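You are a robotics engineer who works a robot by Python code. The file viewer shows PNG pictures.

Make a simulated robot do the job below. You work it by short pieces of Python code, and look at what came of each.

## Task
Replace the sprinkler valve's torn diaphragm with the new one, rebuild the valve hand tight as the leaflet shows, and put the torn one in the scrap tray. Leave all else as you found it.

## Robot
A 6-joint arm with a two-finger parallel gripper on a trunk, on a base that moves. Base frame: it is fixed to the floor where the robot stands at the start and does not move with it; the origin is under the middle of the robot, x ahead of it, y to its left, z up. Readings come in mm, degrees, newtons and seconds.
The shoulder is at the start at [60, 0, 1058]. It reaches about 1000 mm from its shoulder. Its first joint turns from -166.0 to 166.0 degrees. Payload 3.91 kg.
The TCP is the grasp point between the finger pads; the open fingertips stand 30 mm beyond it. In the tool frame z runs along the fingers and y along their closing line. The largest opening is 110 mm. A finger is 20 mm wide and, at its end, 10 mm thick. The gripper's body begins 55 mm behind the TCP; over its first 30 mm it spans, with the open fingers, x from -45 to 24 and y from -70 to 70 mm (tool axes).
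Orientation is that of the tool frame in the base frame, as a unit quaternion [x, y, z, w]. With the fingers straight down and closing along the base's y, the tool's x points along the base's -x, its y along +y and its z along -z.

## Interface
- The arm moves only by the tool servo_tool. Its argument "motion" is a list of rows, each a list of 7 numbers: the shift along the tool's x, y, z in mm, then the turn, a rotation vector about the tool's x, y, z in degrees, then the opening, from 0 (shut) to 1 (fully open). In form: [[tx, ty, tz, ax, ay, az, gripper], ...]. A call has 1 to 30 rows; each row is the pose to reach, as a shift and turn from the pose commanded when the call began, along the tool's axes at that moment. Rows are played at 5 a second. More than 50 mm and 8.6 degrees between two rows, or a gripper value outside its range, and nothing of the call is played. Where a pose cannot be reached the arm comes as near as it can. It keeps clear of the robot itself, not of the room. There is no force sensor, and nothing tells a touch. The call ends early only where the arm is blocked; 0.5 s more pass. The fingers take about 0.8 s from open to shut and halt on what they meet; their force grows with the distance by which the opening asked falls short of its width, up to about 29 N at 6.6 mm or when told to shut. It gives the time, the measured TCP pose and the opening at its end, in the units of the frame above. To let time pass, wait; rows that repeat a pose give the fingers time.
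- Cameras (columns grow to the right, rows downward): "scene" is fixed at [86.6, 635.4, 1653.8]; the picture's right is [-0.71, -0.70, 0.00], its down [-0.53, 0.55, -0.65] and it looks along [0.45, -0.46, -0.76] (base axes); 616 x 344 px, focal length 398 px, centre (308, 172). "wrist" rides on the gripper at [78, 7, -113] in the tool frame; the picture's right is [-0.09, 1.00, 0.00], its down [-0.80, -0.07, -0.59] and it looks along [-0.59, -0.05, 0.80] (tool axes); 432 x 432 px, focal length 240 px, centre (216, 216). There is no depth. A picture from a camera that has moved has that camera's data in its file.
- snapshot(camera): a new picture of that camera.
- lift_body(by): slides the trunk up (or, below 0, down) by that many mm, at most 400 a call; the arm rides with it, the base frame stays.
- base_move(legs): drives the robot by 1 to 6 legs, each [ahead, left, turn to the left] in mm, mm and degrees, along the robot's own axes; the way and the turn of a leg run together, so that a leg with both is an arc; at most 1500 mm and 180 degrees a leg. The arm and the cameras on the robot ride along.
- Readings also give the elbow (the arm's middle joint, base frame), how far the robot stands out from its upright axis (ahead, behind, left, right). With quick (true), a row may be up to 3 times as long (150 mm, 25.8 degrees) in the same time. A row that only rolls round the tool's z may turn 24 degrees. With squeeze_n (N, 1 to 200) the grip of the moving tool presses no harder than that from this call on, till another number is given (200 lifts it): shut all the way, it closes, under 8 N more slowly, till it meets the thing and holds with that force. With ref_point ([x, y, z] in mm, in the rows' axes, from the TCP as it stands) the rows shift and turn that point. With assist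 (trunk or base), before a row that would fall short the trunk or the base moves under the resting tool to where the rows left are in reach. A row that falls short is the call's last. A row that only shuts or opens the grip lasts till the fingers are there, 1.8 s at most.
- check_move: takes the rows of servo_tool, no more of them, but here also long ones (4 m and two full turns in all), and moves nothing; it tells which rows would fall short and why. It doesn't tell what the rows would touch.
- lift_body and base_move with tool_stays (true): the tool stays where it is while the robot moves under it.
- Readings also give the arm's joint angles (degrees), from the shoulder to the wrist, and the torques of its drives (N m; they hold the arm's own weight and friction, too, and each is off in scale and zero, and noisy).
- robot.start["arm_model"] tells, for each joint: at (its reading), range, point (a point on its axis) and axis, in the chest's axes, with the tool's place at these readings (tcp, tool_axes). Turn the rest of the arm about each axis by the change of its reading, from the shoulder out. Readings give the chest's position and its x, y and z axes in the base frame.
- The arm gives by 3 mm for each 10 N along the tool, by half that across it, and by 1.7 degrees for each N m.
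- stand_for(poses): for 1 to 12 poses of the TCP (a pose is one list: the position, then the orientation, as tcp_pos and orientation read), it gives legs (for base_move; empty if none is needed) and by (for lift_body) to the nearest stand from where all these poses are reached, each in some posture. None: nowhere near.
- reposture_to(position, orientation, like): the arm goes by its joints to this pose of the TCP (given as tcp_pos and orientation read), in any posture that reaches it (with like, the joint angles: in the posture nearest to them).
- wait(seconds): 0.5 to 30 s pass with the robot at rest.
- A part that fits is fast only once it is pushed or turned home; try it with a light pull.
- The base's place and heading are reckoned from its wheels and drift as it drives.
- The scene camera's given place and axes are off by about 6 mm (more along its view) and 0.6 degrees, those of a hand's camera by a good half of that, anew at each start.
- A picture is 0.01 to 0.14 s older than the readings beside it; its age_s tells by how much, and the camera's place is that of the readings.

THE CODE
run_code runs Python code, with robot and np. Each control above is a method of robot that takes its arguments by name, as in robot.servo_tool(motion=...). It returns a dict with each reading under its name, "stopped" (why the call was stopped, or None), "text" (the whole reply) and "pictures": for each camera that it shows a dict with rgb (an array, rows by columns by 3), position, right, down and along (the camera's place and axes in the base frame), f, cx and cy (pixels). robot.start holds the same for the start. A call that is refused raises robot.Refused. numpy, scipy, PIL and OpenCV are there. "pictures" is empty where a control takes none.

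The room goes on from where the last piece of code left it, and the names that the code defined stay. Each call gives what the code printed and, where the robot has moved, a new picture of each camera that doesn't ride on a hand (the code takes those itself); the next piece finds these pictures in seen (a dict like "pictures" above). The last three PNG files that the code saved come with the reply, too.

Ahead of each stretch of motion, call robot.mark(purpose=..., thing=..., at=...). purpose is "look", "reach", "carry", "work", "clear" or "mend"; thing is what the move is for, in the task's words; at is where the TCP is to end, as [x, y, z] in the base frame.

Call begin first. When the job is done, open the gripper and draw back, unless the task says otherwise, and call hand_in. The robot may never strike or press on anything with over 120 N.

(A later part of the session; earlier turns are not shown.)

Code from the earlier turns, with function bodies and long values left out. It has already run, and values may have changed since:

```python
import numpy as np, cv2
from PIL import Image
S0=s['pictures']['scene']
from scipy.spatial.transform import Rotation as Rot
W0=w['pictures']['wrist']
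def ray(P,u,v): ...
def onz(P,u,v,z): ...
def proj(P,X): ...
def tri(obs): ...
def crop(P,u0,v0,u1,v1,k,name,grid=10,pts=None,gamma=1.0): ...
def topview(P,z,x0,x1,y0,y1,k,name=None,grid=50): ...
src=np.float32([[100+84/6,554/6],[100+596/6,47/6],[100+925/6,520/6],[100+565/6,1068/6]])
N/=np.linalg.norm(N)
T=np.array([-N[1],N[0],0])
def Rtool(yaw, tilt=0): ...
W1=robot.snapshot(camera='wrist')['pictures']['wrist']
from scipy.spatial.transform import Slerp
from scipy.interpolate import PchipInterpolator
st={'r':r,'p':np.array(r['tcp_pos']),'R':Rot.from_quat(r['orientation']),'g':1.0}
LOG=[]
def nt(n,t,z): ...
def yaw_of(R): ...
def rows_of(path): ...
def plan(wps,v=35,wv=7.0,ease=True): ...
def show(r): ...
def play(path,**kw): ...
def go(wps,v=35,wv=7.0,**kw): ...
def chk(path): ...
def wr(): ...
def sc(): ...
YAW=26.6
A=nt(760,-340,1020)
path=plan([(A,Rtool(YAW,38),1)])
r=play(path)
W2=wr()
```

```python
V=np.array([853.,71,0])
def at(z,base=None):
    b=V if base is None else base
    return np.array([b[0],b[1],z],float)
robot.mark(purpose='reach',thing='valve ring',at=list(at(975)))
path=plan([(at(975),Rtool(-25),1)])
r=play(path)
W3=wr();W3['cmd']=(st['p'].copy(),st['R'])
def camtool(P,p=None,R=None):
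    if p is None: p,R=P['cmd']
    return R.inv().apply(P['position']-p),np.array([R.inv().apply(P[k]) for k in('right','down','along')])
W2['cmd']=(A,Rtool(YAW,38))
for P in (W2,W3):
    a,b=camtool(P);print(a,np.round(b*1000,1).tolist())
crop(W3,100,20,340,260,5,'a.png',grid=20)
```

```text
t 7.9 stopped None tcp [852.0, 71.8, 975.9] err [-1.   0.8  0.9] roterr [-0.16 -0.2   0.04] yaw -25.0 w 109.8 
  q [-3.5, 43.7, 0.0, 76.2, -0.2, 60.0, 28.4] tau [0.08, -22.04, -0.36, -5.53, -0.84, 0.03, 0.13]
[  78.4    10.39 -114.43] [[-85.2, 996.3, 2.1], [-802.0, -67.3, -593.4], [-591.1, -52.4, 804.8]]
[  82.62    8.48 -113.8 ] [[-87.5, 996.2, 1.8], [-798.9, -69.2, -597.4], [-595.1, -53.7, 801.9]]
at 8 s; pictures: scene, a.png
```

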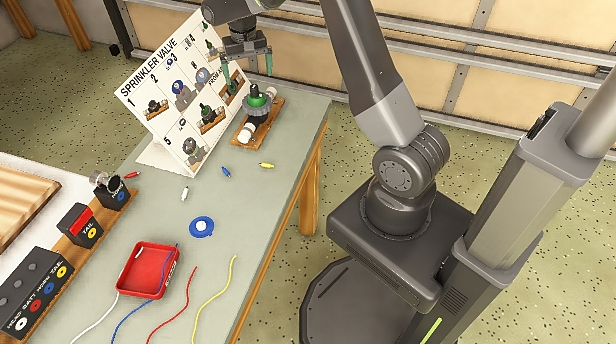

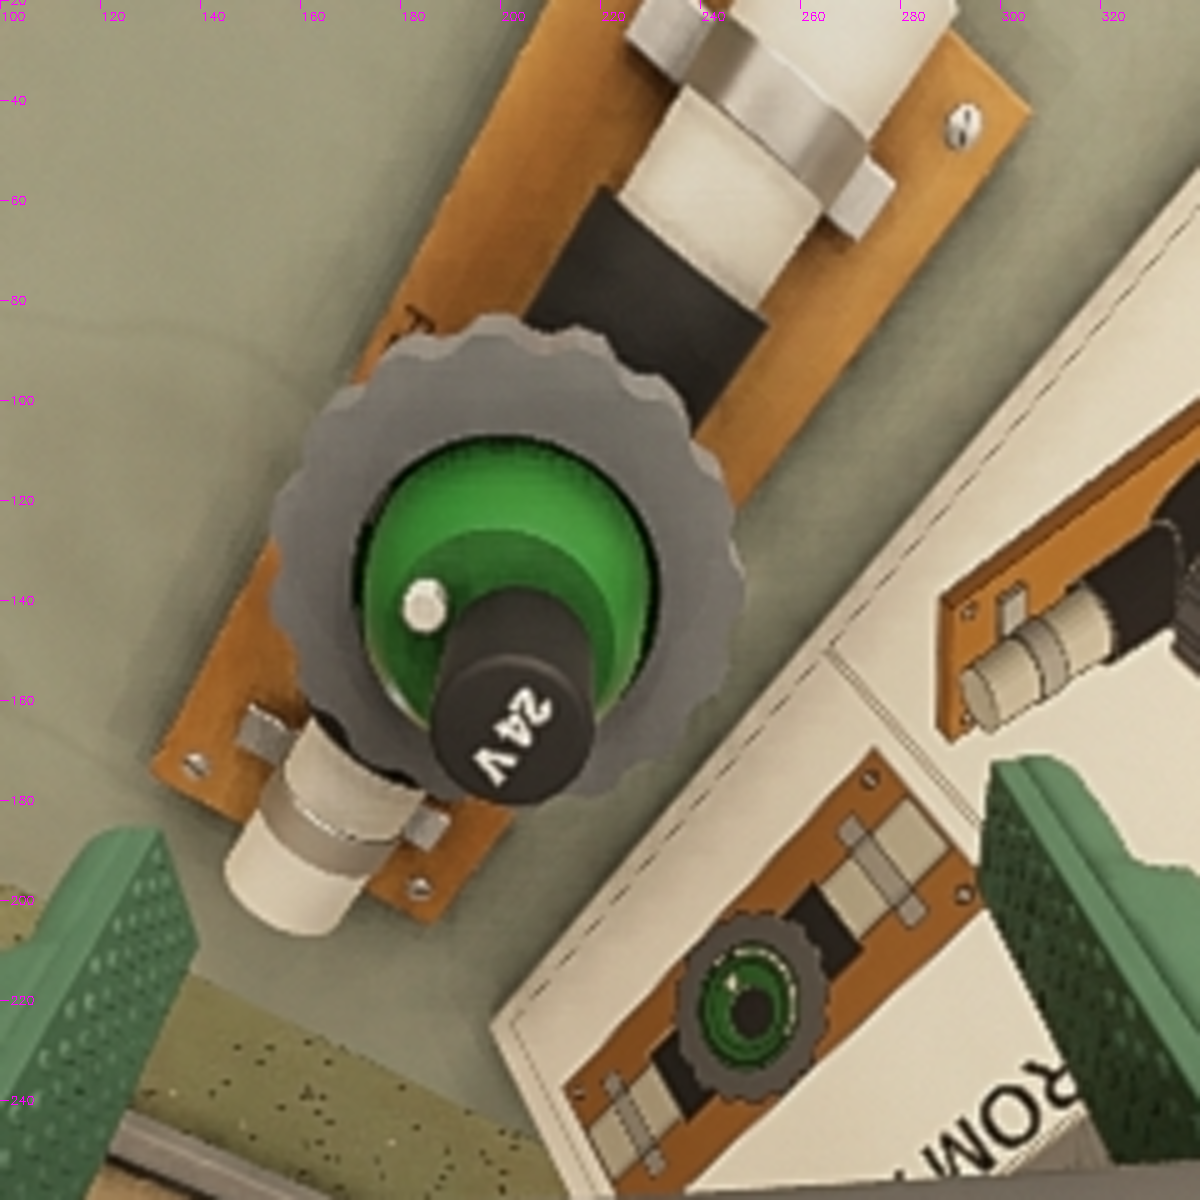

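```python
def shot():
    P=wr();P['cmd']=(st['p'].copy(),st['R']);P['read']=st['r'];a,b=camtool(P);print('cam',a,np.round(b*1000,1).tolist());return P
go([(at(965),Rtool(-98),1)],wv=8)
W4=shot()
go([(at(955),Rtool(-168),1)],wv=8)
W5=shot()
crop(W4,100,20,340,260,5,'a.png',grid=20)
crop(W5,100,20,340,260,5,'b.png',grid=20)
```

```text
t 10.4 stopped None tcp [853.6, 73.4, 965.5] err [0.6 2.4 0.5] roterr [0.1  0.24 0.05] yaw -98.0 w 109.8 
  q [-3.5, 44.7, 0.0, 76.1, 0.1, 59.4, 101.2] tau [-0.05, -21.95, -0.25, -5.44, -0.86, 0.15, 0.08]
cam [  81.39    6.44 -113.9 ] [[-86.4, 996.2, 5.5], [-801.9, -66.2, -593.8], [-591.1, -55.8, 804.6]]
t 12.9 stopped None tcp [850.8, 73.1, 955.9] err [-2.2  2.1  0.9] roterr [-0.14  0.22  0.05] yaw -168.0 w 109.8 
  q [-3.5, 45.4, 0.0, 76.8, -0.2, 57.9, 171.3] tau [0.49, -21.29, -0.07, -6.12, -0.97, 0.14, 0.1]
cam [  77.15    4.03 -114.1 ] [[-88.1, 996.1, -4.0], [-798.7, -73.0, -597.4], [-595.4, -49.5, 801.9]]
at 13 s; pictures: scene, a.png, b.png
```

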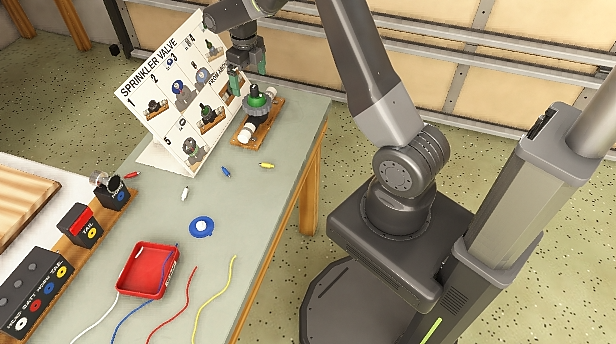

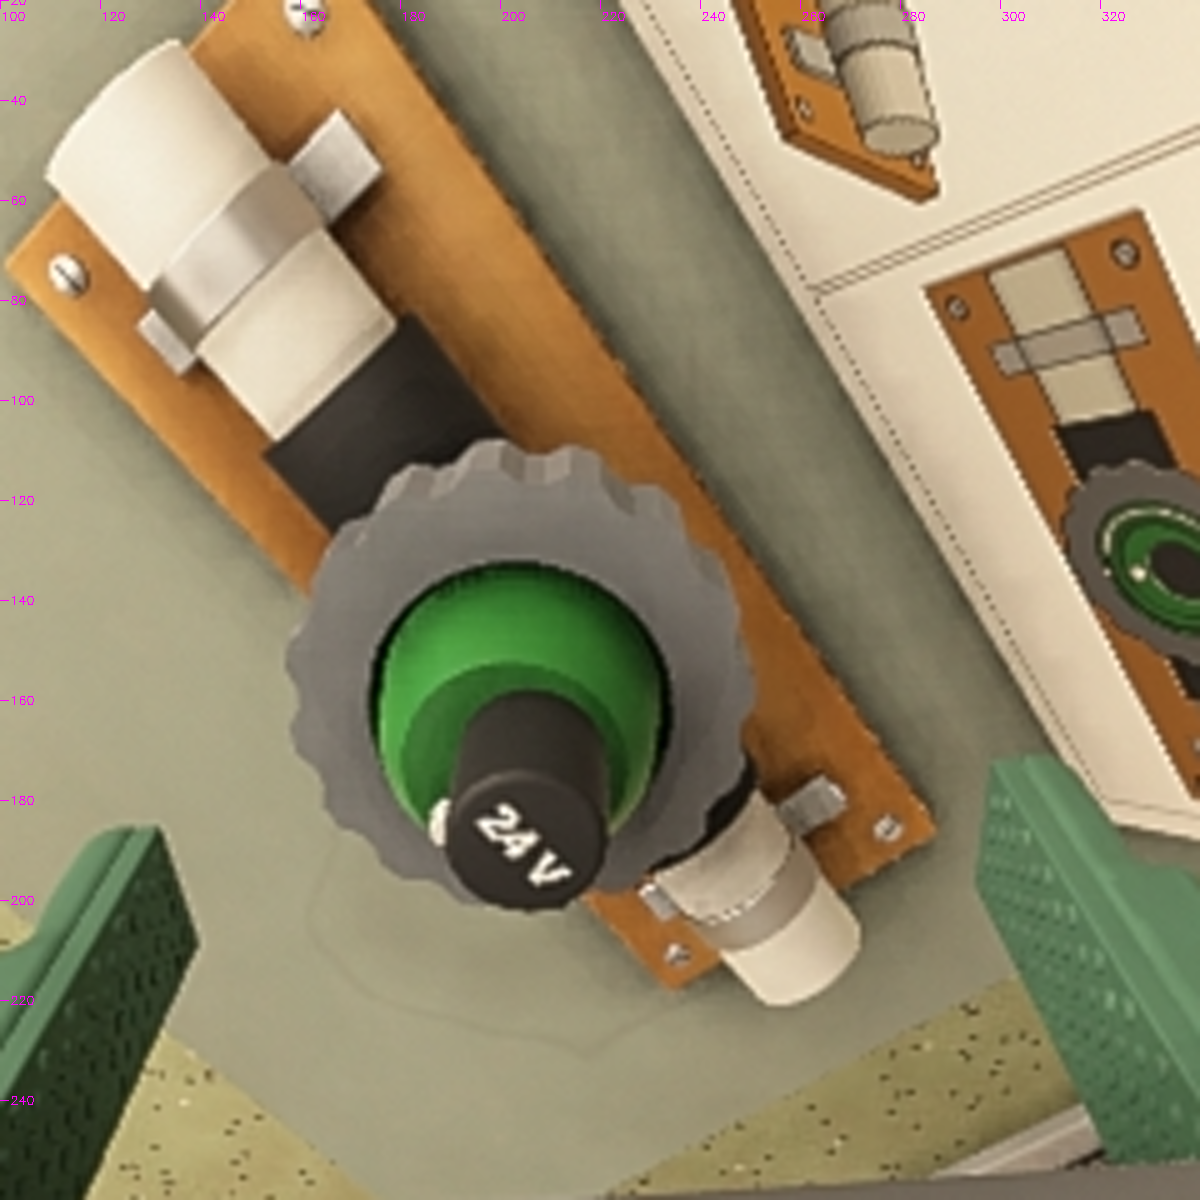

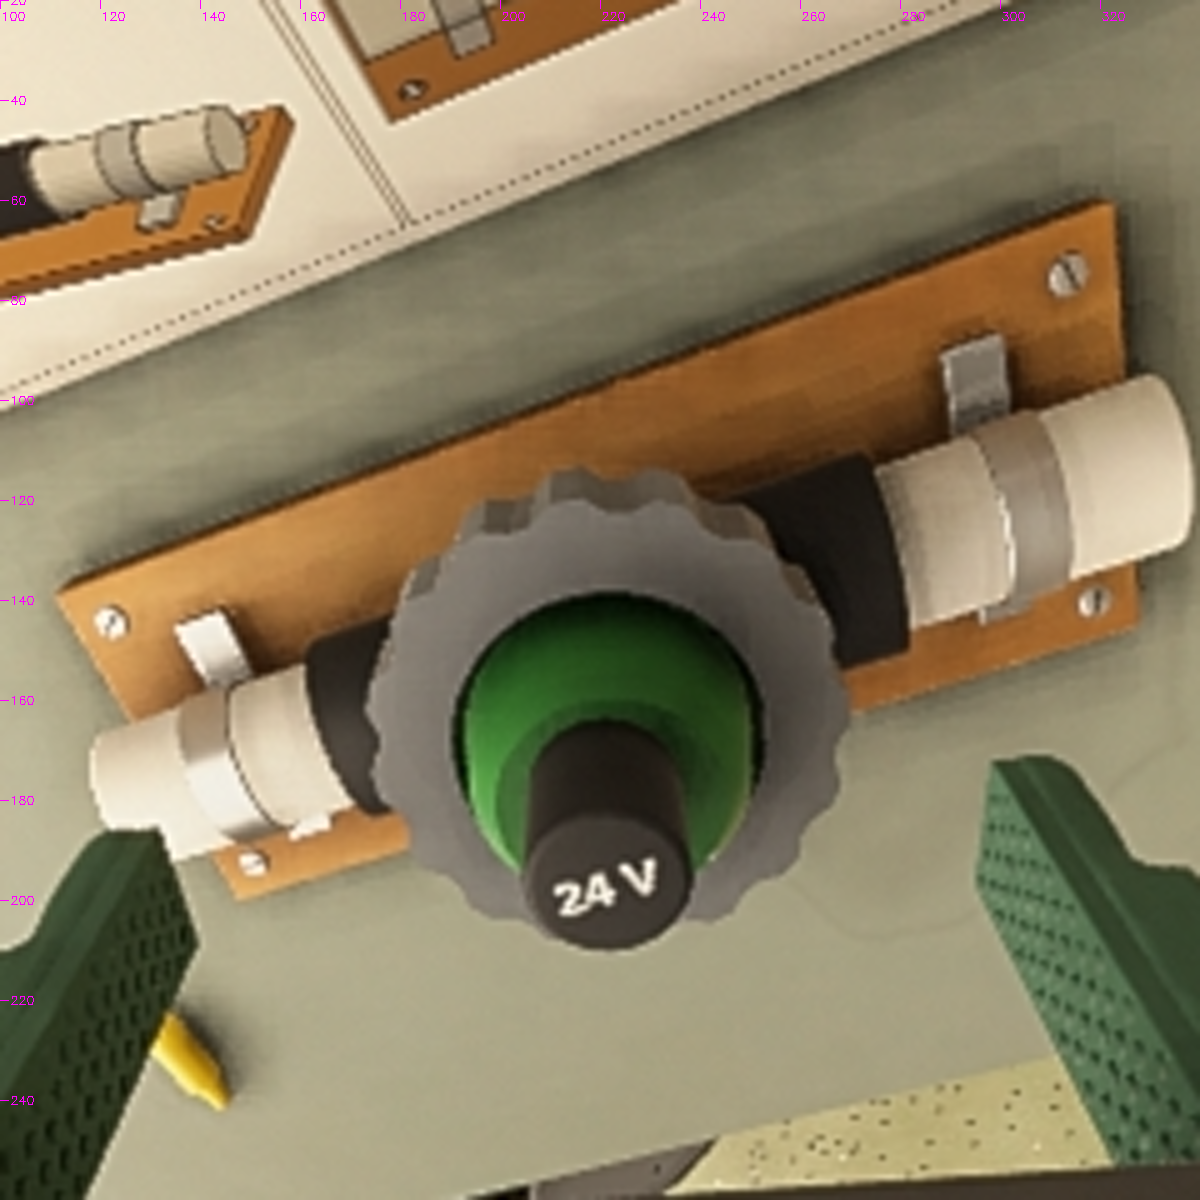

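```python
from scipy.optimize import least_squares
views={'1':W1,'2':W2,'3':W3,'4':W4,'5':W5}
F={'sBL':{'3':(292.6,45),'4':(160.6,22.8),'5':(122.4,144.4)},
'sFL':{'4':(113.6,74.8),'5':(150.6,192.4)},
'sFR':{'3':(139.2,173),'4':(235.4,210.8),'5':(318.8,140.2),'1':(307.6,244.2)},
'sBR':{'3':(184,197.6),'4':(277.6,185.8),'5':(313.4,74.8)},
'cBL':{'3':(306.2,42.4),'5':(111.4,138.6),'2':(432-338/3.5,290-946/3.5)},
'cFL':{'4':(101,72.6),'5':(147.6,200)},
'cFR':{'3':(130.2,173.6),'4':(234.6,217.8),'5':(327.6,145.2)},
'cBR':{'3':(186,205),'4':(287.2,185.6),'5':(322.8,60.2),'2':(116.9,39.7)},
'lj':{'3':(266.2,150),'4':(262,79),'5':(181.4,64.6)},
'lbr':{'3':(198,225.4),'2':(432-1127/3.5,290-783/3.5)},
'lb1':{'3':(274.6,169.4),'4':(284.8,77),'5':(178,44.6),'2':(432-(1512-1512)/3.5,0)},
'lb2':{'3':(293,213+0),},
'bleed':{'3':(185,141.6),'2':(231.1,54.3),'1':(415.2,274)},
'sol':{'3':(202.6,166.4),'4':(205.2,189.2),'5':(221.6,197),'2':(232.9,99.4)},
'ls1':{'3':(273.8,175.6),'4':(291.6,81.6),'5':(182.4,38)},
'ls2':{'3':(292.6,198.8),'4':(325,70.6),'2':(432-713/3.5,290-572/3.5)},
}
del F['lb2'];del F['lb1']['2']
def cor(P,m):
    M=np.array([P['right'],P['down'],P['along']]).T
    M2=M@Rot.from_rotvec(np.radians(m[3:6])).as_matrix()
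    Q=dict(P);Q['position']=P['position']+M@m[:3];Q['right'],Q['down'],Q['along']=M2.T;return Q
names=list(F)
X0=np.array([tri([(views[k],*uv) for k,uv in F[n].items()])[0] for n in names])
for n in names: print(n,tri([(views[k],*uv) for k,uv in F[n].items()]))
def res(x):
    m=x[:6];d=x[6:36].reshape(5,6);X=x[36:].reshape(-1,3);out=[m[:3]/3.5,m[3:]/0.35,(d[:,:3]/0.4).ravel(),(d[:,3:]/0.06).ravel()]
    C={k:cor(P,m+d[i]) for i,(k,P) in enumerate(views.items())}
    for n,Xi in zip(names,X):
        for k,uv in F[n].items(): out.append((proj(C[k],Xi)-uv)/0.4)
    return np.concatenate(out)
sol=least_squares(res,np.r_[np.zeros(36),X0.ravel()],loss='soft_l1')
m=sol.x[:6];cov=np.linalg.inv(sol.jac.T@sol.jac)
print('mount',m,np.sqrt(np.diag(cov))[:6],'rms',np.sqrt(np.mean(sol.fun**2)));print(sol.x[6:36].reshape(5,6))
for n,Xi in zip(names,sol.x[36:].reshape(-1,3)): print(n,Xi)
crop(W5,100,160,160,230,14,'a.png',grid=5)
crop(W5,280,150,340,220,14,'b.png',grid=5)
```

```text
sBL (array([823.35, 173.29, 808.77]), [array([0.1, 0.5]), array([-1.1,  0.2]), array([ 0. , -0.5])])
sFL (array([764.48, 145.56, 808.39]), [array([-0.4,  0.8]), array([-0.4, -0.5])])
sFR (array([853.11, -48.74, 797.9 ]), [array([-1.6, -1.5]), array([0.9, 0.2]), array([ 3.2, -2.4]), array([ 2.2, -0.9])])
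sBR (array([912.22, -12.77, 809.85]), [array([ 0.2, -0.1]), array([ 0.1, -0.3]), array([0.6, 0.5])])
cBL (array([827.04, 185.8 , 804.48]), [array([-0.8, -0.9]), array([ 0.3, -0.7]), array([0.3, 1. ])])
cFL (array([753.54, 149.79, 809.46]), [array([-0.5,  1.2]), array([-0.6, -0.7])])
cFR (array([848.66, -53.99, 806.53]), [array([0.2, 0. ]), array([-0.4,  0.2]), array([ 0.2, -0.3])])
cBR (array([925.96, -20.99, 803.15]), [array([-0.6, -0.5]), array([0.6, 0.7]), array([ 2.6, -1.5]), array([ 3. , -0.6])])
lj (array([905.79, 110.86, 810.55]), [array([-0.1,  0.3]), array([-0.3, -0.5]), array([0.2, 0.1])])
lbr (array([974.41, -31.41, 793.38]), [array([-0.1,  0.4]), array([ 0.2, -0.4])])
lb1 (array([921.67, 111.11, 834.86]), [array([0.6, 0.3]), array([-1.2,  0.2]), array([ 0.6, -0.6])])
bleed (array([829.87,  57.2 , 894.49]), [array([1.4, 1.6]), array([-1.7, -4.6]), array([2.2, 0.9])])
sol (array([842.21,  66.4 , 926.31]), [array([-0.7,  0.3]), array([-0.2,  0.3]), array([ 2.2, -1.6]), array([3. , 0.2])])
ls1 (array([926.29, 107.25, 839.21]), [array([0.5, 0.5]), array([-1.3, -0.2]), array([ 0.8, -0.5])])
ls2 (array([945.95, 114.15, 867.12]), [array([-0.7,  0.3]), array([ 0.4, -0.7]), array([ 0.4, -0. ])])
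mount [ 0.33 -3.53 -5.43 -0.22  0.11 -0.21] [0.72 1.33 1.13 0.19 0.15 0.14] rms 0.8535344358513329
[[ 0.01 -0.02 -0.04  0.01  0.    0.  ]
 [ 1.31 -0.13  0.02 -0.01  0.01  0.02]
 [-0.21  0.47  0.25 -0.   -0.   -0.02]
 [-0.6   0.12 -0.2  -0.03  0.02 -0.22]
 [ 0.14 -0.52 -0.05  0.04 -0.03  0.12]]
sBL [821.26 179.23 793.98]
sFL [757.32 149.71 791.36]
sFR [854.28 -48.24 795.66]
sBR [917.08 -18.39 795.07]
cBL [825.93 192.16 792.05]
cFL [745.44 154.31 791.93]
cFR [849.42 -62.16 792.56]
cBR [930.22 -23.85 792.71]
lj [909.53 113.1  794.8 ]
lbr [976.68 -32.54 786.41]
lb1 [926.47 113.69 820.81]
bleed [825.22  58.63 895.02]
sol [841.7   66.81 919.96]
ls1 [931.45 109.54 825.46]
ls2 [949.83 117.9  859.13]
at 13 s; pictures: a.png, b.png
```

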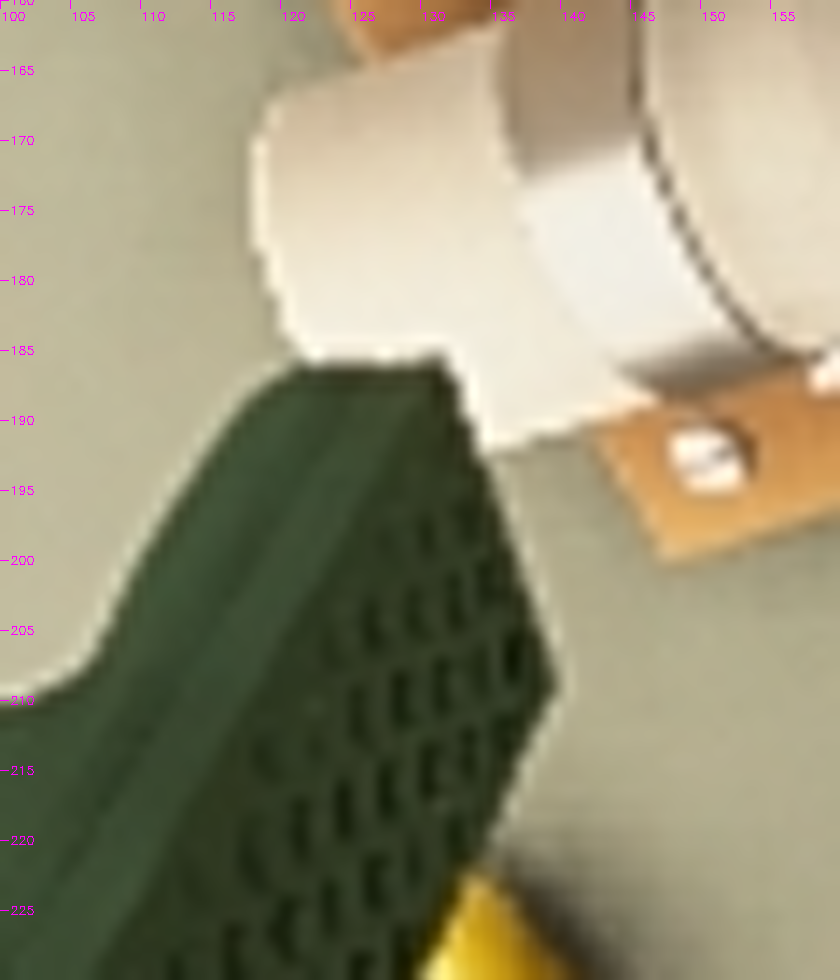

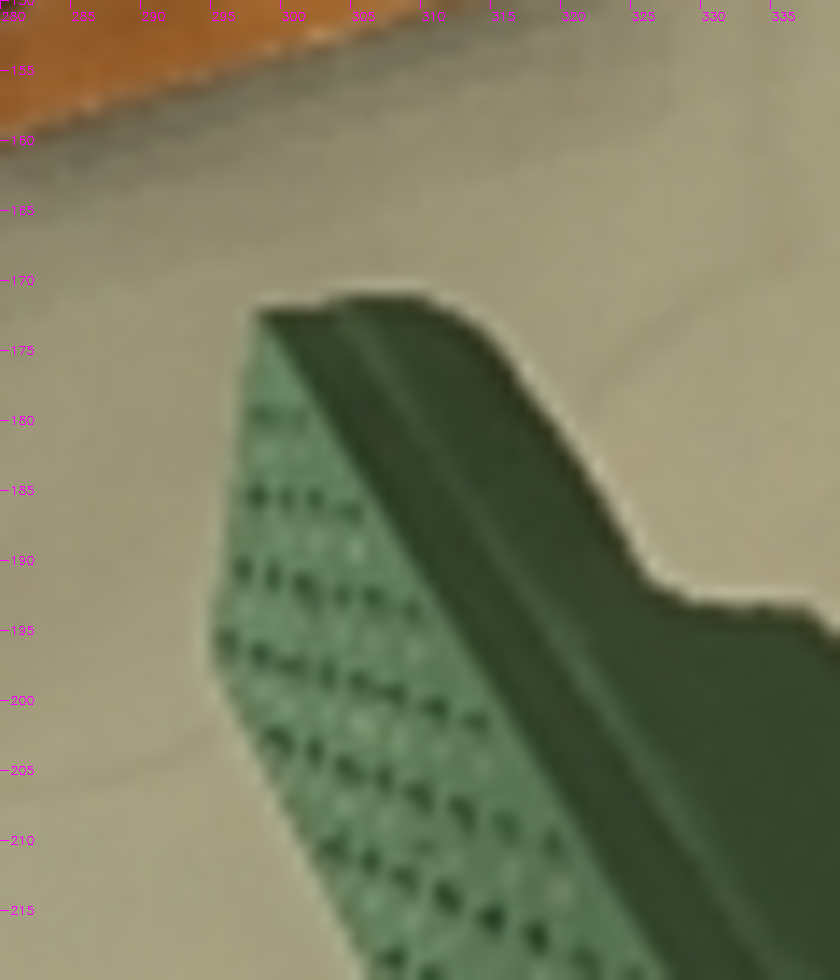

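```python
Mn=np.array([[-0.0868,0.9962,0.0004],[-0.8015,-0.0695,-0.594],[-0.5917,-0.0518,0.8045]])
u_,_,vt=np.linalg.svd(Mn);Mn=u_@vt
CT={'position':np.array([78.,7,-113]),'right':Mn[0],'down':Mn[1],'along':Mn[2],'f':W5['f'],'cx':216.,'cy':216.}
tips=np.array([(131.6,185.3),(139.8,209),(298.3,172),(295,197.5)])
def tipX(a,h=55,z=30): return np.array([[a,-h,z],[-a,-h,z],[a,h,z],[-a,h,z]])
print(proj(CT,tipX(9))-tips, proj(cor(CT,m),tipX(9))-tips)
def res(x,sp=0.8):
    m=x[:6];d=x[6:36].reshape(5,6);a=x[36];X=x[37:].reshape(-1,3);out=[m[:3]/3.5,m[3:]/0.35,(d[:,:3]/sp).ravel(),(d[:,3:]/0.1).ravel()]
    out.append(((proj(cor(CT,m),tipX(a))-tips)/0.7).ravel())
    C={k:cor(P,m+d[i]) for i,(k,P) in enumerate(views.items())}
    for n,Xi in zip(names,X):
        for k,uv in F[n].items(): out.append((proj(C[k],Xi)-uv)/0.4)
    b=X[[names.index(q) for q in('cBL','cFL','cFR','cBR')],2];out.append((b-b.mean())/0.3)
    return np.concatenate(out)
sol=least_squares(res,np.r_[np.zeros(36),9,X0.ravel()],loss='soft_l1')
m=sol.x[:6];cov=np.linalg.inv(sol.jac.T@sol.jac);D=sol.x[6:36].reshape(5,6)
print('mount',m,np.sqrt(np.diag(cov))[:6],'rms',np.sqrt(np.mean(sol.fun**2)),sol.x[36]);print(D)
print(proj(cor(CT,m),tipX(sol.x[36]))-tips)
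XF=dict(zip(names,sol.x[37:].reshape(-1,3)))
C={k:cor(P,m+D[i]) for i,(k,P) in enumerate(views.items())}
for n in names: print(n,XF[n],[np.round(proj(C[k],XF[n])-uv,1).tolist() for k,uv in F[n].items()])
```

```text
[[ 0.44 -7.46]
 [-0.29 -8.39]
 [ 1.87 -7.53]
 [ 1.99 -8.6 ]] [[ 2.28 -2.31]
 [ 1.14 -4.28]
 [-1.8  -1.07]
 [-1.48 -3.37]]
mount [ 0.43 -5.73 -2.24 -0.19  0.09 -0.11] [0.53 0.61 0.69 0.19 0.15 0.13] rms 0.6989579539853031 9.765699853691185
[[ 0.22  0.19 -0.39 -0.01  0.05  0.02]
 [ 1.21 -1.57 -0.24 -0.01 -0.04  0.01]
 [-0.22  1.14  0.85  0.04  0.02 -0.05]
 [-0.63  0.25 -0.37 -0.07  0.1  -0.29]
 [ 0.28 -0.59 -0.19  0.03 -0.1   0.09]]
[[ 0.21 -0.4 ]
 [-0.03 -0.28]
 [-0.17  0.32]
 [-0.23  0.3 ]]
sBL [821.88 178.88 791.27] [[-0.0, -0.0], [0.1, -0.1], [0.0, 0.1]]
sFL [758.22 149.5  788.83] [[-0.1, 0.1], [-0.1, -0.2]]
sFR [854.48 -47.87 792.62] [[0.3, -0.1], [0.7, 0.3], [-0.1, 0.3], [-0.1, -0.2]]
sBR [917.11 -18.07 792.28] [[-0.0, -0.1], [0.5, -0.4], [0.1, 0.3]]
cBL [826.67 191.66 789.81] [[-0.1, -0.1], [-0.3, 0.1], [-0.3, 0.1]]
cFL [746.56 154.06 789.85] [[-0.2, 0.3], [-0.3, -0.5]]
cFR [849.71 -61.53 789.86] [[-0.2, 0.2], [-0.2, -0.0], [-0.1, -0.2]]
cBR [930.2  -23.47 789.89] [[0.1, -0.4], [0.5, 0.6], [0.1, -0.0], [0.4, -0.3]]
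lj [909.8  112.91 791.86] [[-0.5, 0.0], [0.6, -0.4], [0.0, 0.3]]
lbr [975.77 -31.66 784.09] [[0.0, -0.5], [-0.2, 0.2]]
lb1 [926.68 113.49 817.73] [[0.4, -0.1], [-0.2, 0.3], [0.0, -0.2]]
bleed [825.63  58.81 892.11] [[0.1, 0.5], [0.1, -0.5], [0.1, 0.2]]
sol [842.1   66.86 916.81] [[-0.2, 0.2], [-0.1, -0.1], [0.2, -0.1], [0.3, 0.0]]
ls1 [931.64 109.35 822.34] [[0.2, 0.2], [-0.3, -0.0], [0.1, -0.1]]
ls2 [949.99 117.71 855.91] [[-0.1, -0.1], [-0.1, -0.2], [-0.5, 0.3]]
at 13 s; pictures: none, as the robot has not moved
```

```python
from scipy.ndimage import map_coordinates, gaussian_filter
from scipy.optimize import minimize
def samp(img,uv): return map_coordinates(img,[uv[...,1]-.5,uv[...,0]-.5],order=1,mode='nearest')
def circ(c,r,z,a=None):
    if a is None: a=np.arange(0,360,6)
    a=np.radians(a);return np.stack([c[0]+r*np.cos(a),c[1]+r*np.sin(a),np.full_like(a,z)],-1)
def facing(P,c,half,step=4):
    a0=np.degrees(np.arctan2(P['position'][1]-c[1],P['position'][0]-c[0]));return a0+np.arange(-half,half+1,step)
def edgepts(P,img,c,r,z,angs,span=3,sign=1):
    rs=r+np.arange(-span,span+.01,.1);out=[]
    for a in angs:
        X=np.stack([c[0]+rs*np.cos(np.radians(a)),c[1]+rs*np.sin(np.radians(a)),np.full_like(rs,z)],-1)
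        uv=proj(P,X);g=np.gradient(gaussian_filter(samp(img,uv),4))*sign
        i=np.argmax(g[3:-3])+3;out.append(uv[i])
    return np.array(out)
def fitcirc(obs,x0,fixz=None,fixr=None):
    def f(x):
        z=x[3] if fixz is None else fixz;r=x[2] if fixr is None else fixr
        o=[np.linalg.norm(np.array([onz(P,*q,z)[:2] for q in uv])-x[:2],axis=1)-r for P,uv in obs]
        return np.concatenate(o+[1e-4*(x-x0)])
    x0=np.array(x0,float);s=least_squares(f,x0,loss='soft_l1',f_scale=.3);x=s.x.copy()
    if fixz is not None:x[3]=fixz
    if fixr is not None:x[2]=fixr
    return x,np.sqrt(np.mean(s.fun**2))
x=np.array([838.3,65.2,28.5,862])
for it in range(3):
    obs=[]
    for k in '345':
        P=C[k];img=P['rgb'][...,2].astype(float)
        obs.append((P,edgepts(P,img,x[:2],x[2],x[3],facing(P,x,105),span=4 if it==0 else 2)))
    x,e=fitcirc(obs,x);print(x,e)
for P,uv in obs: print(fitcirc([(P,uv)],x,fixz=x[3]))
ring0=x.copy()
ims=[topview(C[k],x[3],x[0]-55,x[0]+55,x[1]-55,x[1]+55,6,grid=0) for k in '2345']
for im in ims:
    for rr in (x[2],42,45): cv2.circle(im,(330,330),int(rr*6),(255,0,0),1)
Image.fromarray(np.vstack([np.hstack(ims[:2]),np.hstack(ims[2:])])).save('a.png')
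```

```text
[838.49  65.11  29.09 863.6 ] 0.18429508754521887
[838.48  65.11  29.09 863.66] 0.20059138647539082
[838.49  65.11  29.09 863.68] 0.2004570951005674
(array([838.62,  64.82,  29.14, 863.68]), np.float64(0.11545724431597156))
(array([838.41,  65.26,  29.14, 863.68]), np.float64(0.1521901336738084))
(array([838.53,  65.17,  29.06, 863.68]), np.float64(0.15463395413155828))
at 13 s; pictures: a.png
```

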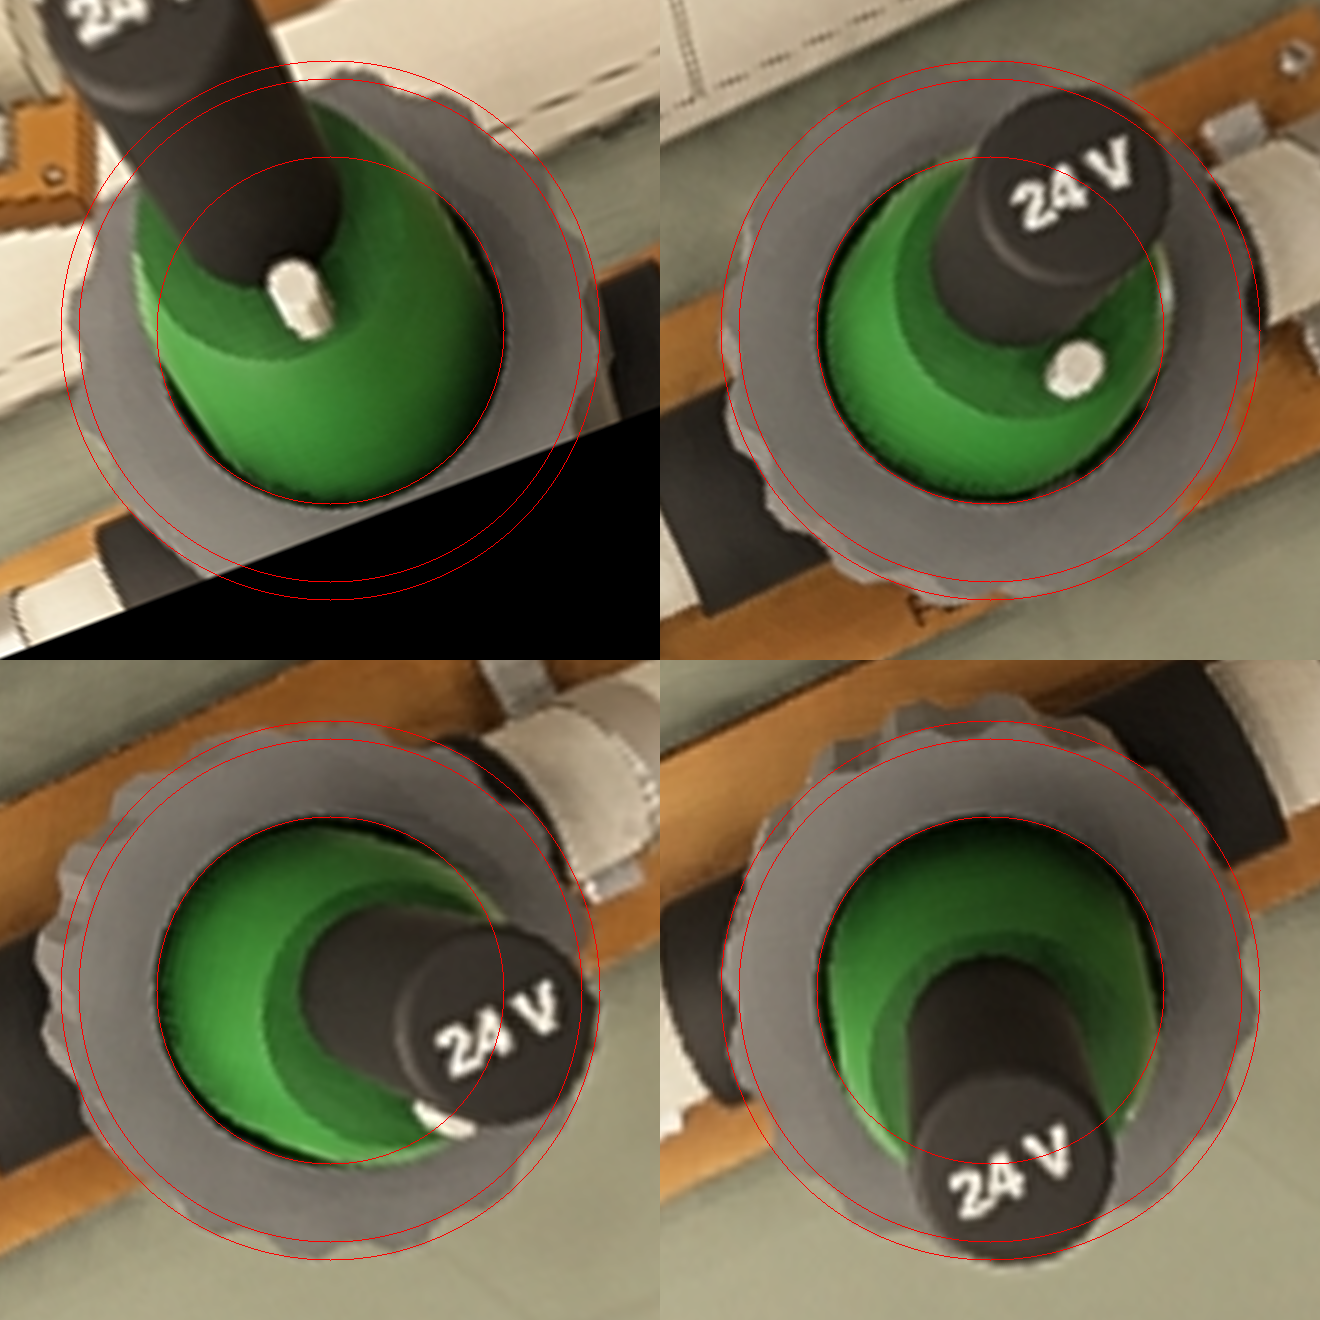

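```python
CTc=cor(CT,m)
def truepose(Pc):
    Mb=np.array([Pc['right'],Pc['down'],Pc['along']]).T;Mt=np.array([CTc['right'],CTc['down'],CTc['along']]).T
    R=Rot.from_matrix(Mb@Mt.T);return Pc['position']-R.apply(CTc['position']),R
offs=[]
for k in '2345':
    p,R=truepose(C[k]);p2,_=truepose(cor(views[k],m));offs.append(p-views[k]['cmd'][0]);print(k,offs[-1],p2-views[k]['cmd'][0],np.degrees((R*views[k]['cmd'][1].inv()).as_rotvec()))
off=np.mean(offs[1:],0);print(off)
st['p']=st['p']+off
V=np.array([838.5,65.1,0])
def shot():
    P=cor(wr(),m);P['cmd']=(st['p'].copy(),st['R']);P['read']=st['r'];p,R=truepose(P);P['tcp']=p;P['R']=R
    print('cam tcp',p,'minus cmd',p-st['p'],np.degrees((R*st['R'].inv()).as_rotvec()));return P
robot.mark(purpose='reach',thing='valve ring',at=list(at(875.5)))
go([(at(915),Rtool(-168),1),(at(875.5),Rtool(-168),1)],v=20)
W6=shot()
crop(W6,60,100,380,290,4,'a.png',grid=20,pts=proj(W6,circ(V,29.1,863.7)))
```

```text
2 [-3.64  3.26 -0.58] [-2.58  2.41  0.79] [-0.13 -0.02 -0.03]
3 [-2.16  2.04  1.08] [-3.25  2.86  1.14] [-0.19 -0.14  0.01]
4 [-1.02  3.55  1.44] [-0.62  3.58  0.88] [0.03 0.39 0.31]
5 [-1.23  2.33  1.18] [-1.88  2.29  1.44] [-0.25  0.18 -0.21]
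[-1.47  2.64  1.23]
t 14.5 stopped None tcp [838.4, 64.6, 874.2] err [-0.1 -0.5 -1.3] roterr [-0.14  0.22  0.17] yaw -167.8 w 109.8 
  q [-2.7, 52.0, 0.0, 81.1, -0.2, 47.0, 170.5] tau [-0.52, -23.39, 0.16, -3.8, -0.85, 0.08, 0.16]
cam tcp [838.22  65.34 875.18] minus cmd [-0.28  0.24 -0.32] [-0.21  0.18  0.12]
at 15 s; pictures: scene, a.png
```

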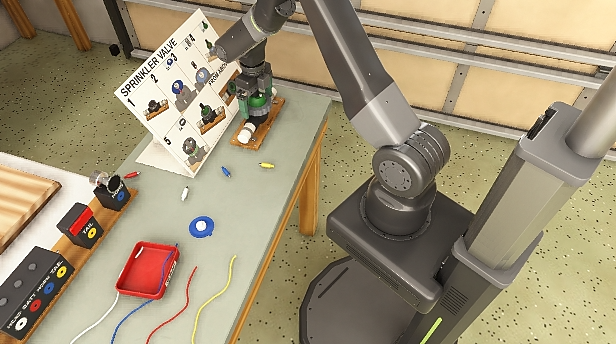

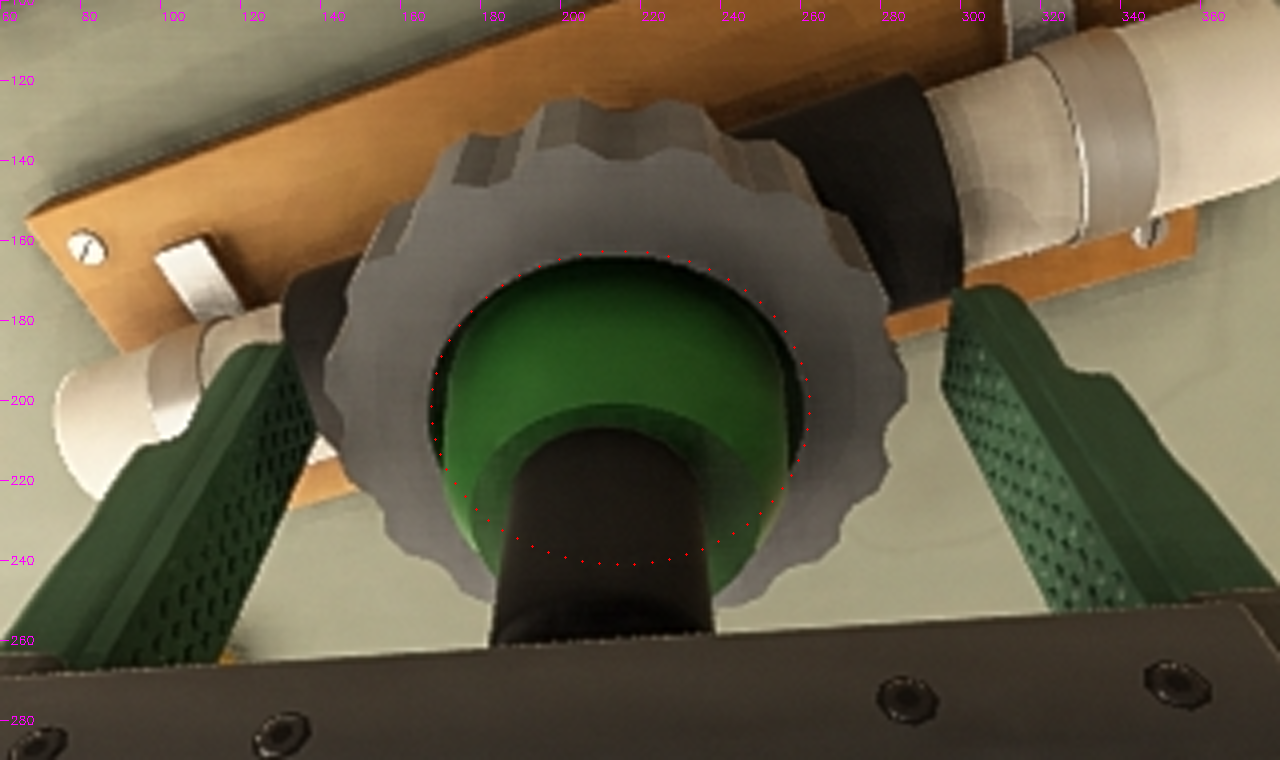

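```python
robot.mark(purpose='work',thing='valve ring: unscrew',at=list(at(875.5)))
path=[(at(875.5),Rtool(-168),0.0)]+[(at(875.5),Rtool(-168+a),0.0) for a in (0,4,11,19,27,35,43,51,58,62)]
play(path)
W7=shot()
def ringpts(z,ph=0): return np.vstack([circ(V,29.1,z)]+[XF[k][None] for k in('cBL','cFL','cFR','cBR')])
crop(W7,0,0,432,290,3,'a.png',grid=20,pts=proj(W7,ringpts(863.7)))
```

```text
t 17.7 stopped None tcp [838.7, 64.3, 874.5] err [ 0.2 -0.8 -1. ] roterr [0.09 0.07 0.22] yaw -105.8 w 87.1 
  q [-2.7, 51.9, 0.0, 81.1, 0.0, 47.0, 108.3] tau [-1.52, -23.19, 0.08, -6.26, 0.21, 2.14, -0.02]
cam tcp [838.66  64.2  875.03] minus cmd [ 0.16 -0.9  -0.47] [0.02 0.11 0.16]
at 18 s; pictures: scene, a.png
```

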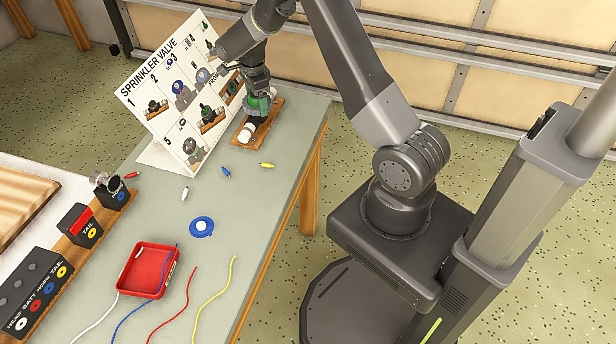

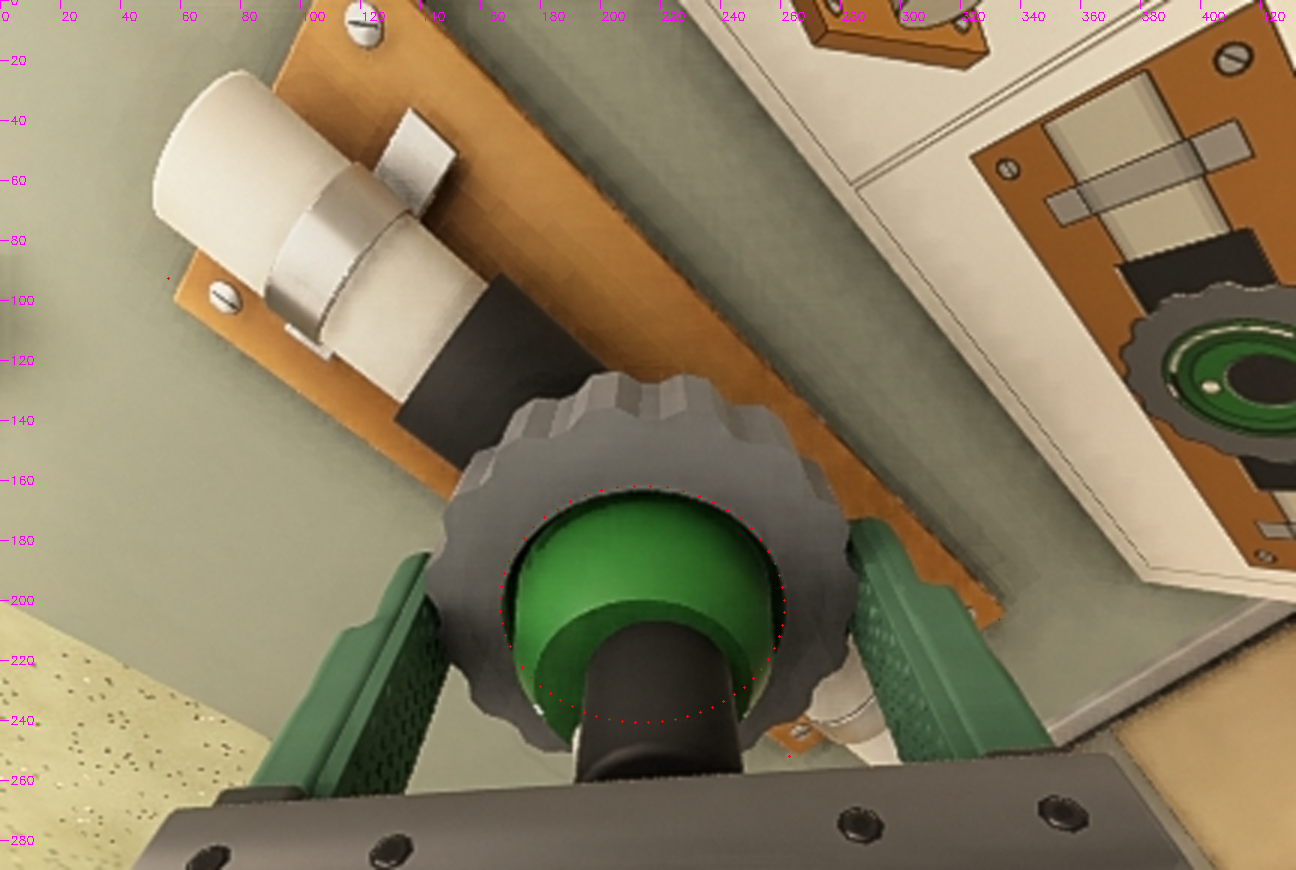

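```python
ob={'lj':(284.7,62),'lbr':(381,193.3),'cFL':(58,99.5),'sFL':(74.7,99),'sBL':(121.3,8),'cBR':(334,204.5),'cFR':(265.5,250.5),'sFR':(266.7,243.3),'lb1':(323.3,52),'ls1':(336,56.3),'ls2':(411,19.7)}
for k,uv in ob.items(): print(k,proj(W7,XF[k]),uv,onz(W7,*uv,XF[k][2])-XF[k])
ob6={'cBL':(66.5,154.3),'sBL':(81.5,162),'cFR':(359,163.8),'sFR':(347.5,157.5)}
for k,uv in ob6.items(): print(k,proj(W6,XF[k]),uv,onz(W6,*uv,XF[k][2])-XF[k])
S1=sc()
a=crop(S0,215,70,345,160,5,'a.png');b=crop(S1,215,70,345,160,5,'a.png')
Image.fromarray(np.hstack([a,b])).save('a.png')
```

```text
lj [287.14  62.42] (284.7, 62) [-1.52  0.82  0.  ]
lbr [379.33 195.95] (381, 193.3) [1.43 2.71 0.  ]
cFL [55.86 92.78] (58, 99.5) [-1.79 -4.2   0.  ]
sFL [73.49 92.75] (74.7, 99) [-2.04 -3.78  0.  ]
sBL [122.98   2.81] (121.3, 8) [-2.34 -1.7   0.  ]
cBR [333.05 206.24] (334, 204.5) [1.04 1.83 0.  ]
cFR [263.01 252.16] (265.5, 250.5) [3.33 1.61 0.  ]
sFR [264.6  244.62] (266.7, 243.3) [2.65 1.15 0.  ]
lb1 [326.42  52.89] (323.3, 52) [-1.66  1.06  0.  ]
ls1 [339.05  57.77] (336, 56.3) [-1.59  1.33  0.  ]
ls2 [415.46  22.75] (411, 19.7) [-1.88  1.76  0.  ]
cBL [ 66.47 153.47] (66.5, 154.3) [-0.77  0.14  0.  ]
sBL [ 82.34 161.15] (81.5, 162) [-0.91  0.87  0.  ]
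cFR [359.32 163.22] (359, 163.8) [-0.56  0.02  0.  ]
sFR [348.47 157.55] (347.5, 157.5) [-0.06  0.85  0.  ]
at 18 s; pictures: a.png
```

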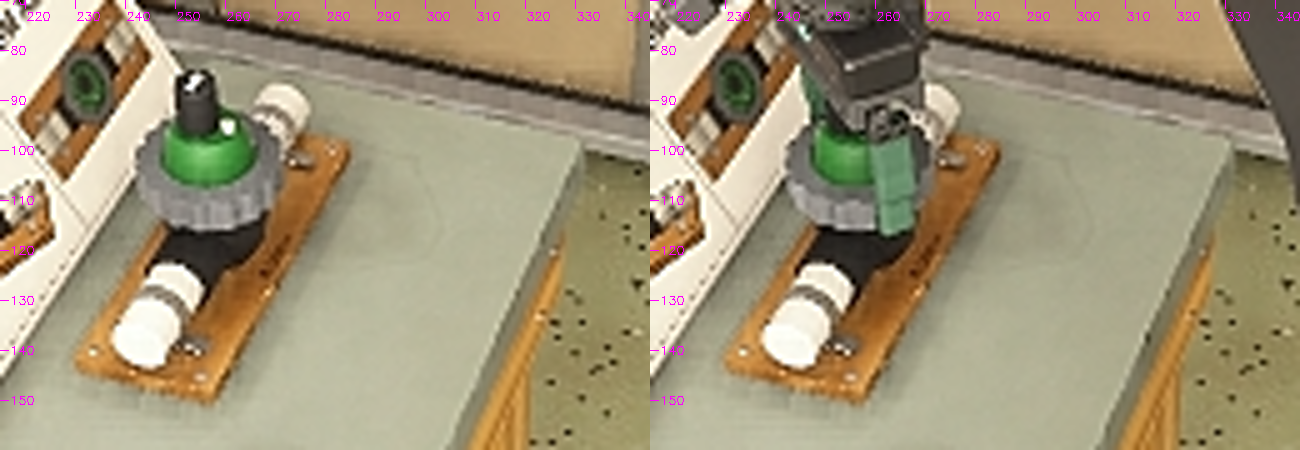

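```python
W7b=shot();print(W7b['age_s'],W7['age_s'],np.abs(W7b['rgb'].astype(float)-W7['rgb']).mean())
def pnp(P,ob):
    s=least_squares(lambda d:np.concatenate([(proj(cor(P,d),XF[k])-uv)/.4 for k,uv in ob.items()]+[d[:3]/3,d[3:]/2]),np.zeros(6));Q=cor(P,s.x)
    p,R=truepose(Q);print('pnp tcp',p,np.degrees((R*P['cmd'][1].inv()).as_rotvec()),np.sqrt(np.mean(s.fun**2)));return Q
Q=pnp(W7,ob)
crop(W7b,0,0,432,290,3,'a.png',grid=20,pts=proj(W7b,np.vstack([circ(V,29.1,863.7)]+[XF[k][None] for k in ob])))
```

```text
cam tcp [838.66  64.2  875.03] minus cmd [ 0.16 -0.9  -0.47] [0.02 0.11 0.16]
0.134 0.134 4.468110568129858
pnp tcp [838.41  65.58 876.1 ] [-0.04 -0.07 -1.28] 1.0114949516735567
at 18 s; pictures: a.png
```

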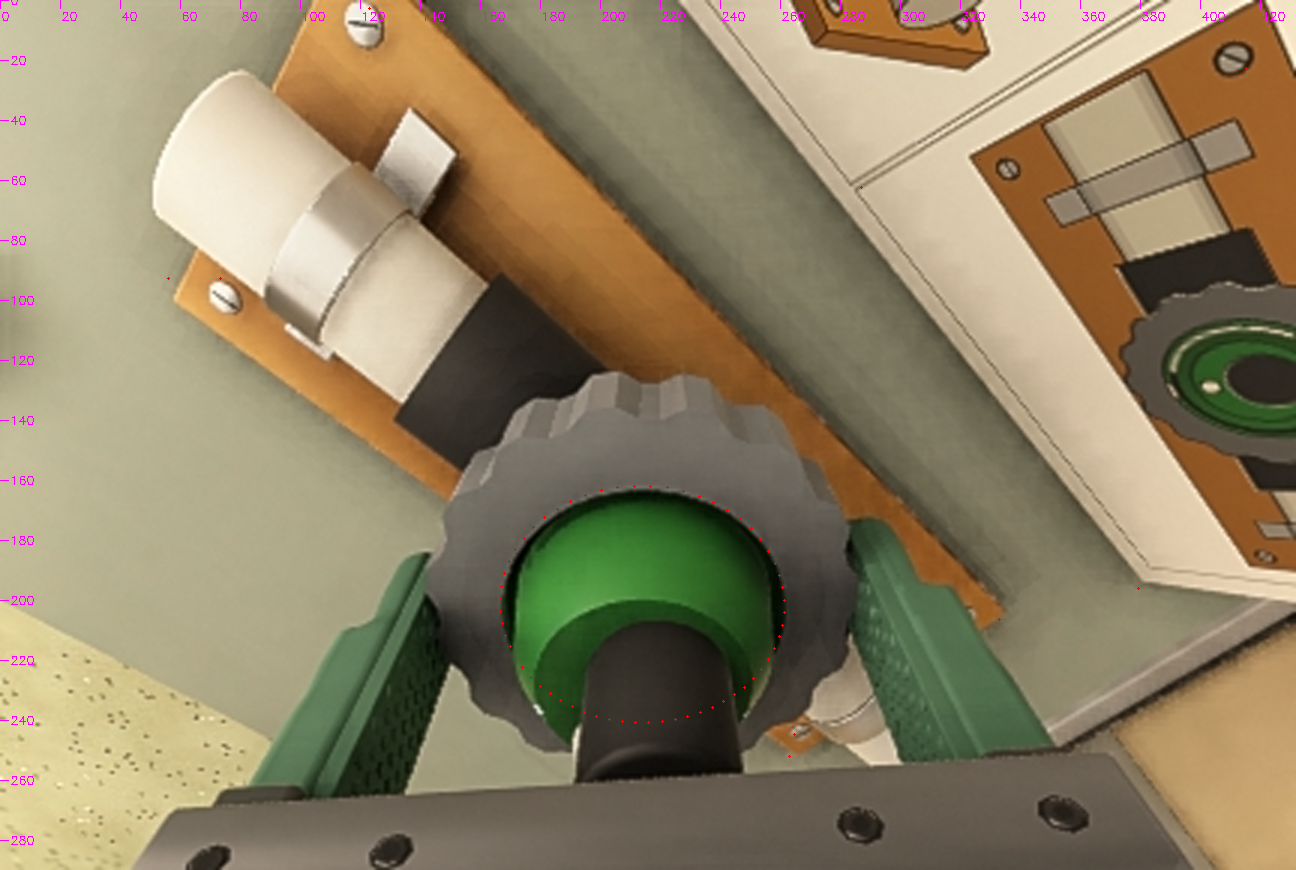

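```python
def ringfit(P,c,z,half=95,fixr=29.1):
    x=np.array([c[0],c[1],29.1,z]);img=P['rgb'][...,2].astype(float)
    for it in range(3):
        uv=edgepts(P,img,x[:2],x[2],x[3],facing(P,x,half,2),span=3 if it==0 else 1.5)
        x,e=fitcirc([(P,uv)],x,fixr=fixr)
    def f(zz): return np.linalg.norm(np.array([onz(P,*q,zz[0])[:2] for q in uv])-c[:2],axis=1)-29.1
    return x,round(e,2),least_squares(f,[z],loss='soft_l1',f_scale=.3).x
Q6=pnp(W6,ob6)
print(ringfit(W6,V,863.7),ringfit(Q6,V,863.7));print(ringfit(Q,V,863.7))
def intool(P):
    q=dict(CTc);q['rgb']=P['rgb'];Rz=Rtool(0)
    for k in('position','right','down','along'): q[k]=Rz.apply(q[k])
    return q
print(ringfit(intool(W6),np.zeros(3),-11.5),ringfit(intool(W7),np.zeros(3),-11.5))
```

```text
pnp tcp [838.31  64.05 875.06] [ 0.1  -0.14 -0.11] 0.5586183551308288
(array([837.63,  65.63,  29.1 , 863.56]), np.float64(0.09), array([865.36])) (array([837.74,  64.39,  29.1 , 863.47]), np.float64(0.1), array([865.41]))
(array([838.3 ,  65.35,  29.1 , 864.59]), np.float64(0.09), array([864.25]))
(array([  0.5 ,  -0.44,  29.1 , -11.62]), np.float64(0.09), array([-10.38])) (array([  0.23,  -0.05,  29.1 , -11.49]), np.float64(0.09), array([-10.97]))
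at 18 s; pictures: none, as the robot has not moved
```

```python
def twist(y0,y1,z0,z1,g,step=16,base=None):
    n=int(np.ceil(abs(y1-y0)/step+1.3));w_=np.ones(n);w_[0]=.55;w_[-2]=.6 if n>3 else 1;w_[-1]=.15;u=np.cumsum(w_)/w_.sum()
    return [(at(z0+(z1-z0)*x,base),Rtool(y0+(y1-y0)*x),g) for x in u]
robot.mark(purpose='work',thing='valve ring: unscrew',at=list(at(880)))
try:
    play(twist(-106,170,876.3,880,0))
except robot.Refused as e:
    print('refused',e)
    play(twist(-106,30,876.3,878.1,0,8.3));play(twist(30,170,878.1,880,0,8.3))
W8=shot();print(ringfit(intool(W8),np.zeros(3),-11.5))
crop(W8,0,0,432,290,3,'a.png',grid=20,pts=proj(W8,np.vstack([circ(V,29.1,868.5)]+[XF[k][None] for k in XF])))
```

```text
t 21.7 stopped None tcp [838.0, 64.2, 877.8] err [-0.5 -0.9 -2.2] roterr [-0.23  0.02 -0.1 ] yaw 169.9 w 87.1 
  q [-2.7, 51.6, 0.0, 81.2, -0.2, 47.3, -167.2] tau [-0.33, -24.58, -0.28, -4.26, -1.04, 0.35, 0.06]
cam tcp [838.53  64.46 877.46] minus cmd [ 0.03 -0.64 -2.54] [-0.27  0.12 -0.18]
(array([  0.33,   0.04,  29.1 , -11.69]), np.float64(0.09), array([-10.97]))
at 22 s; pictures: scene, a.png
```

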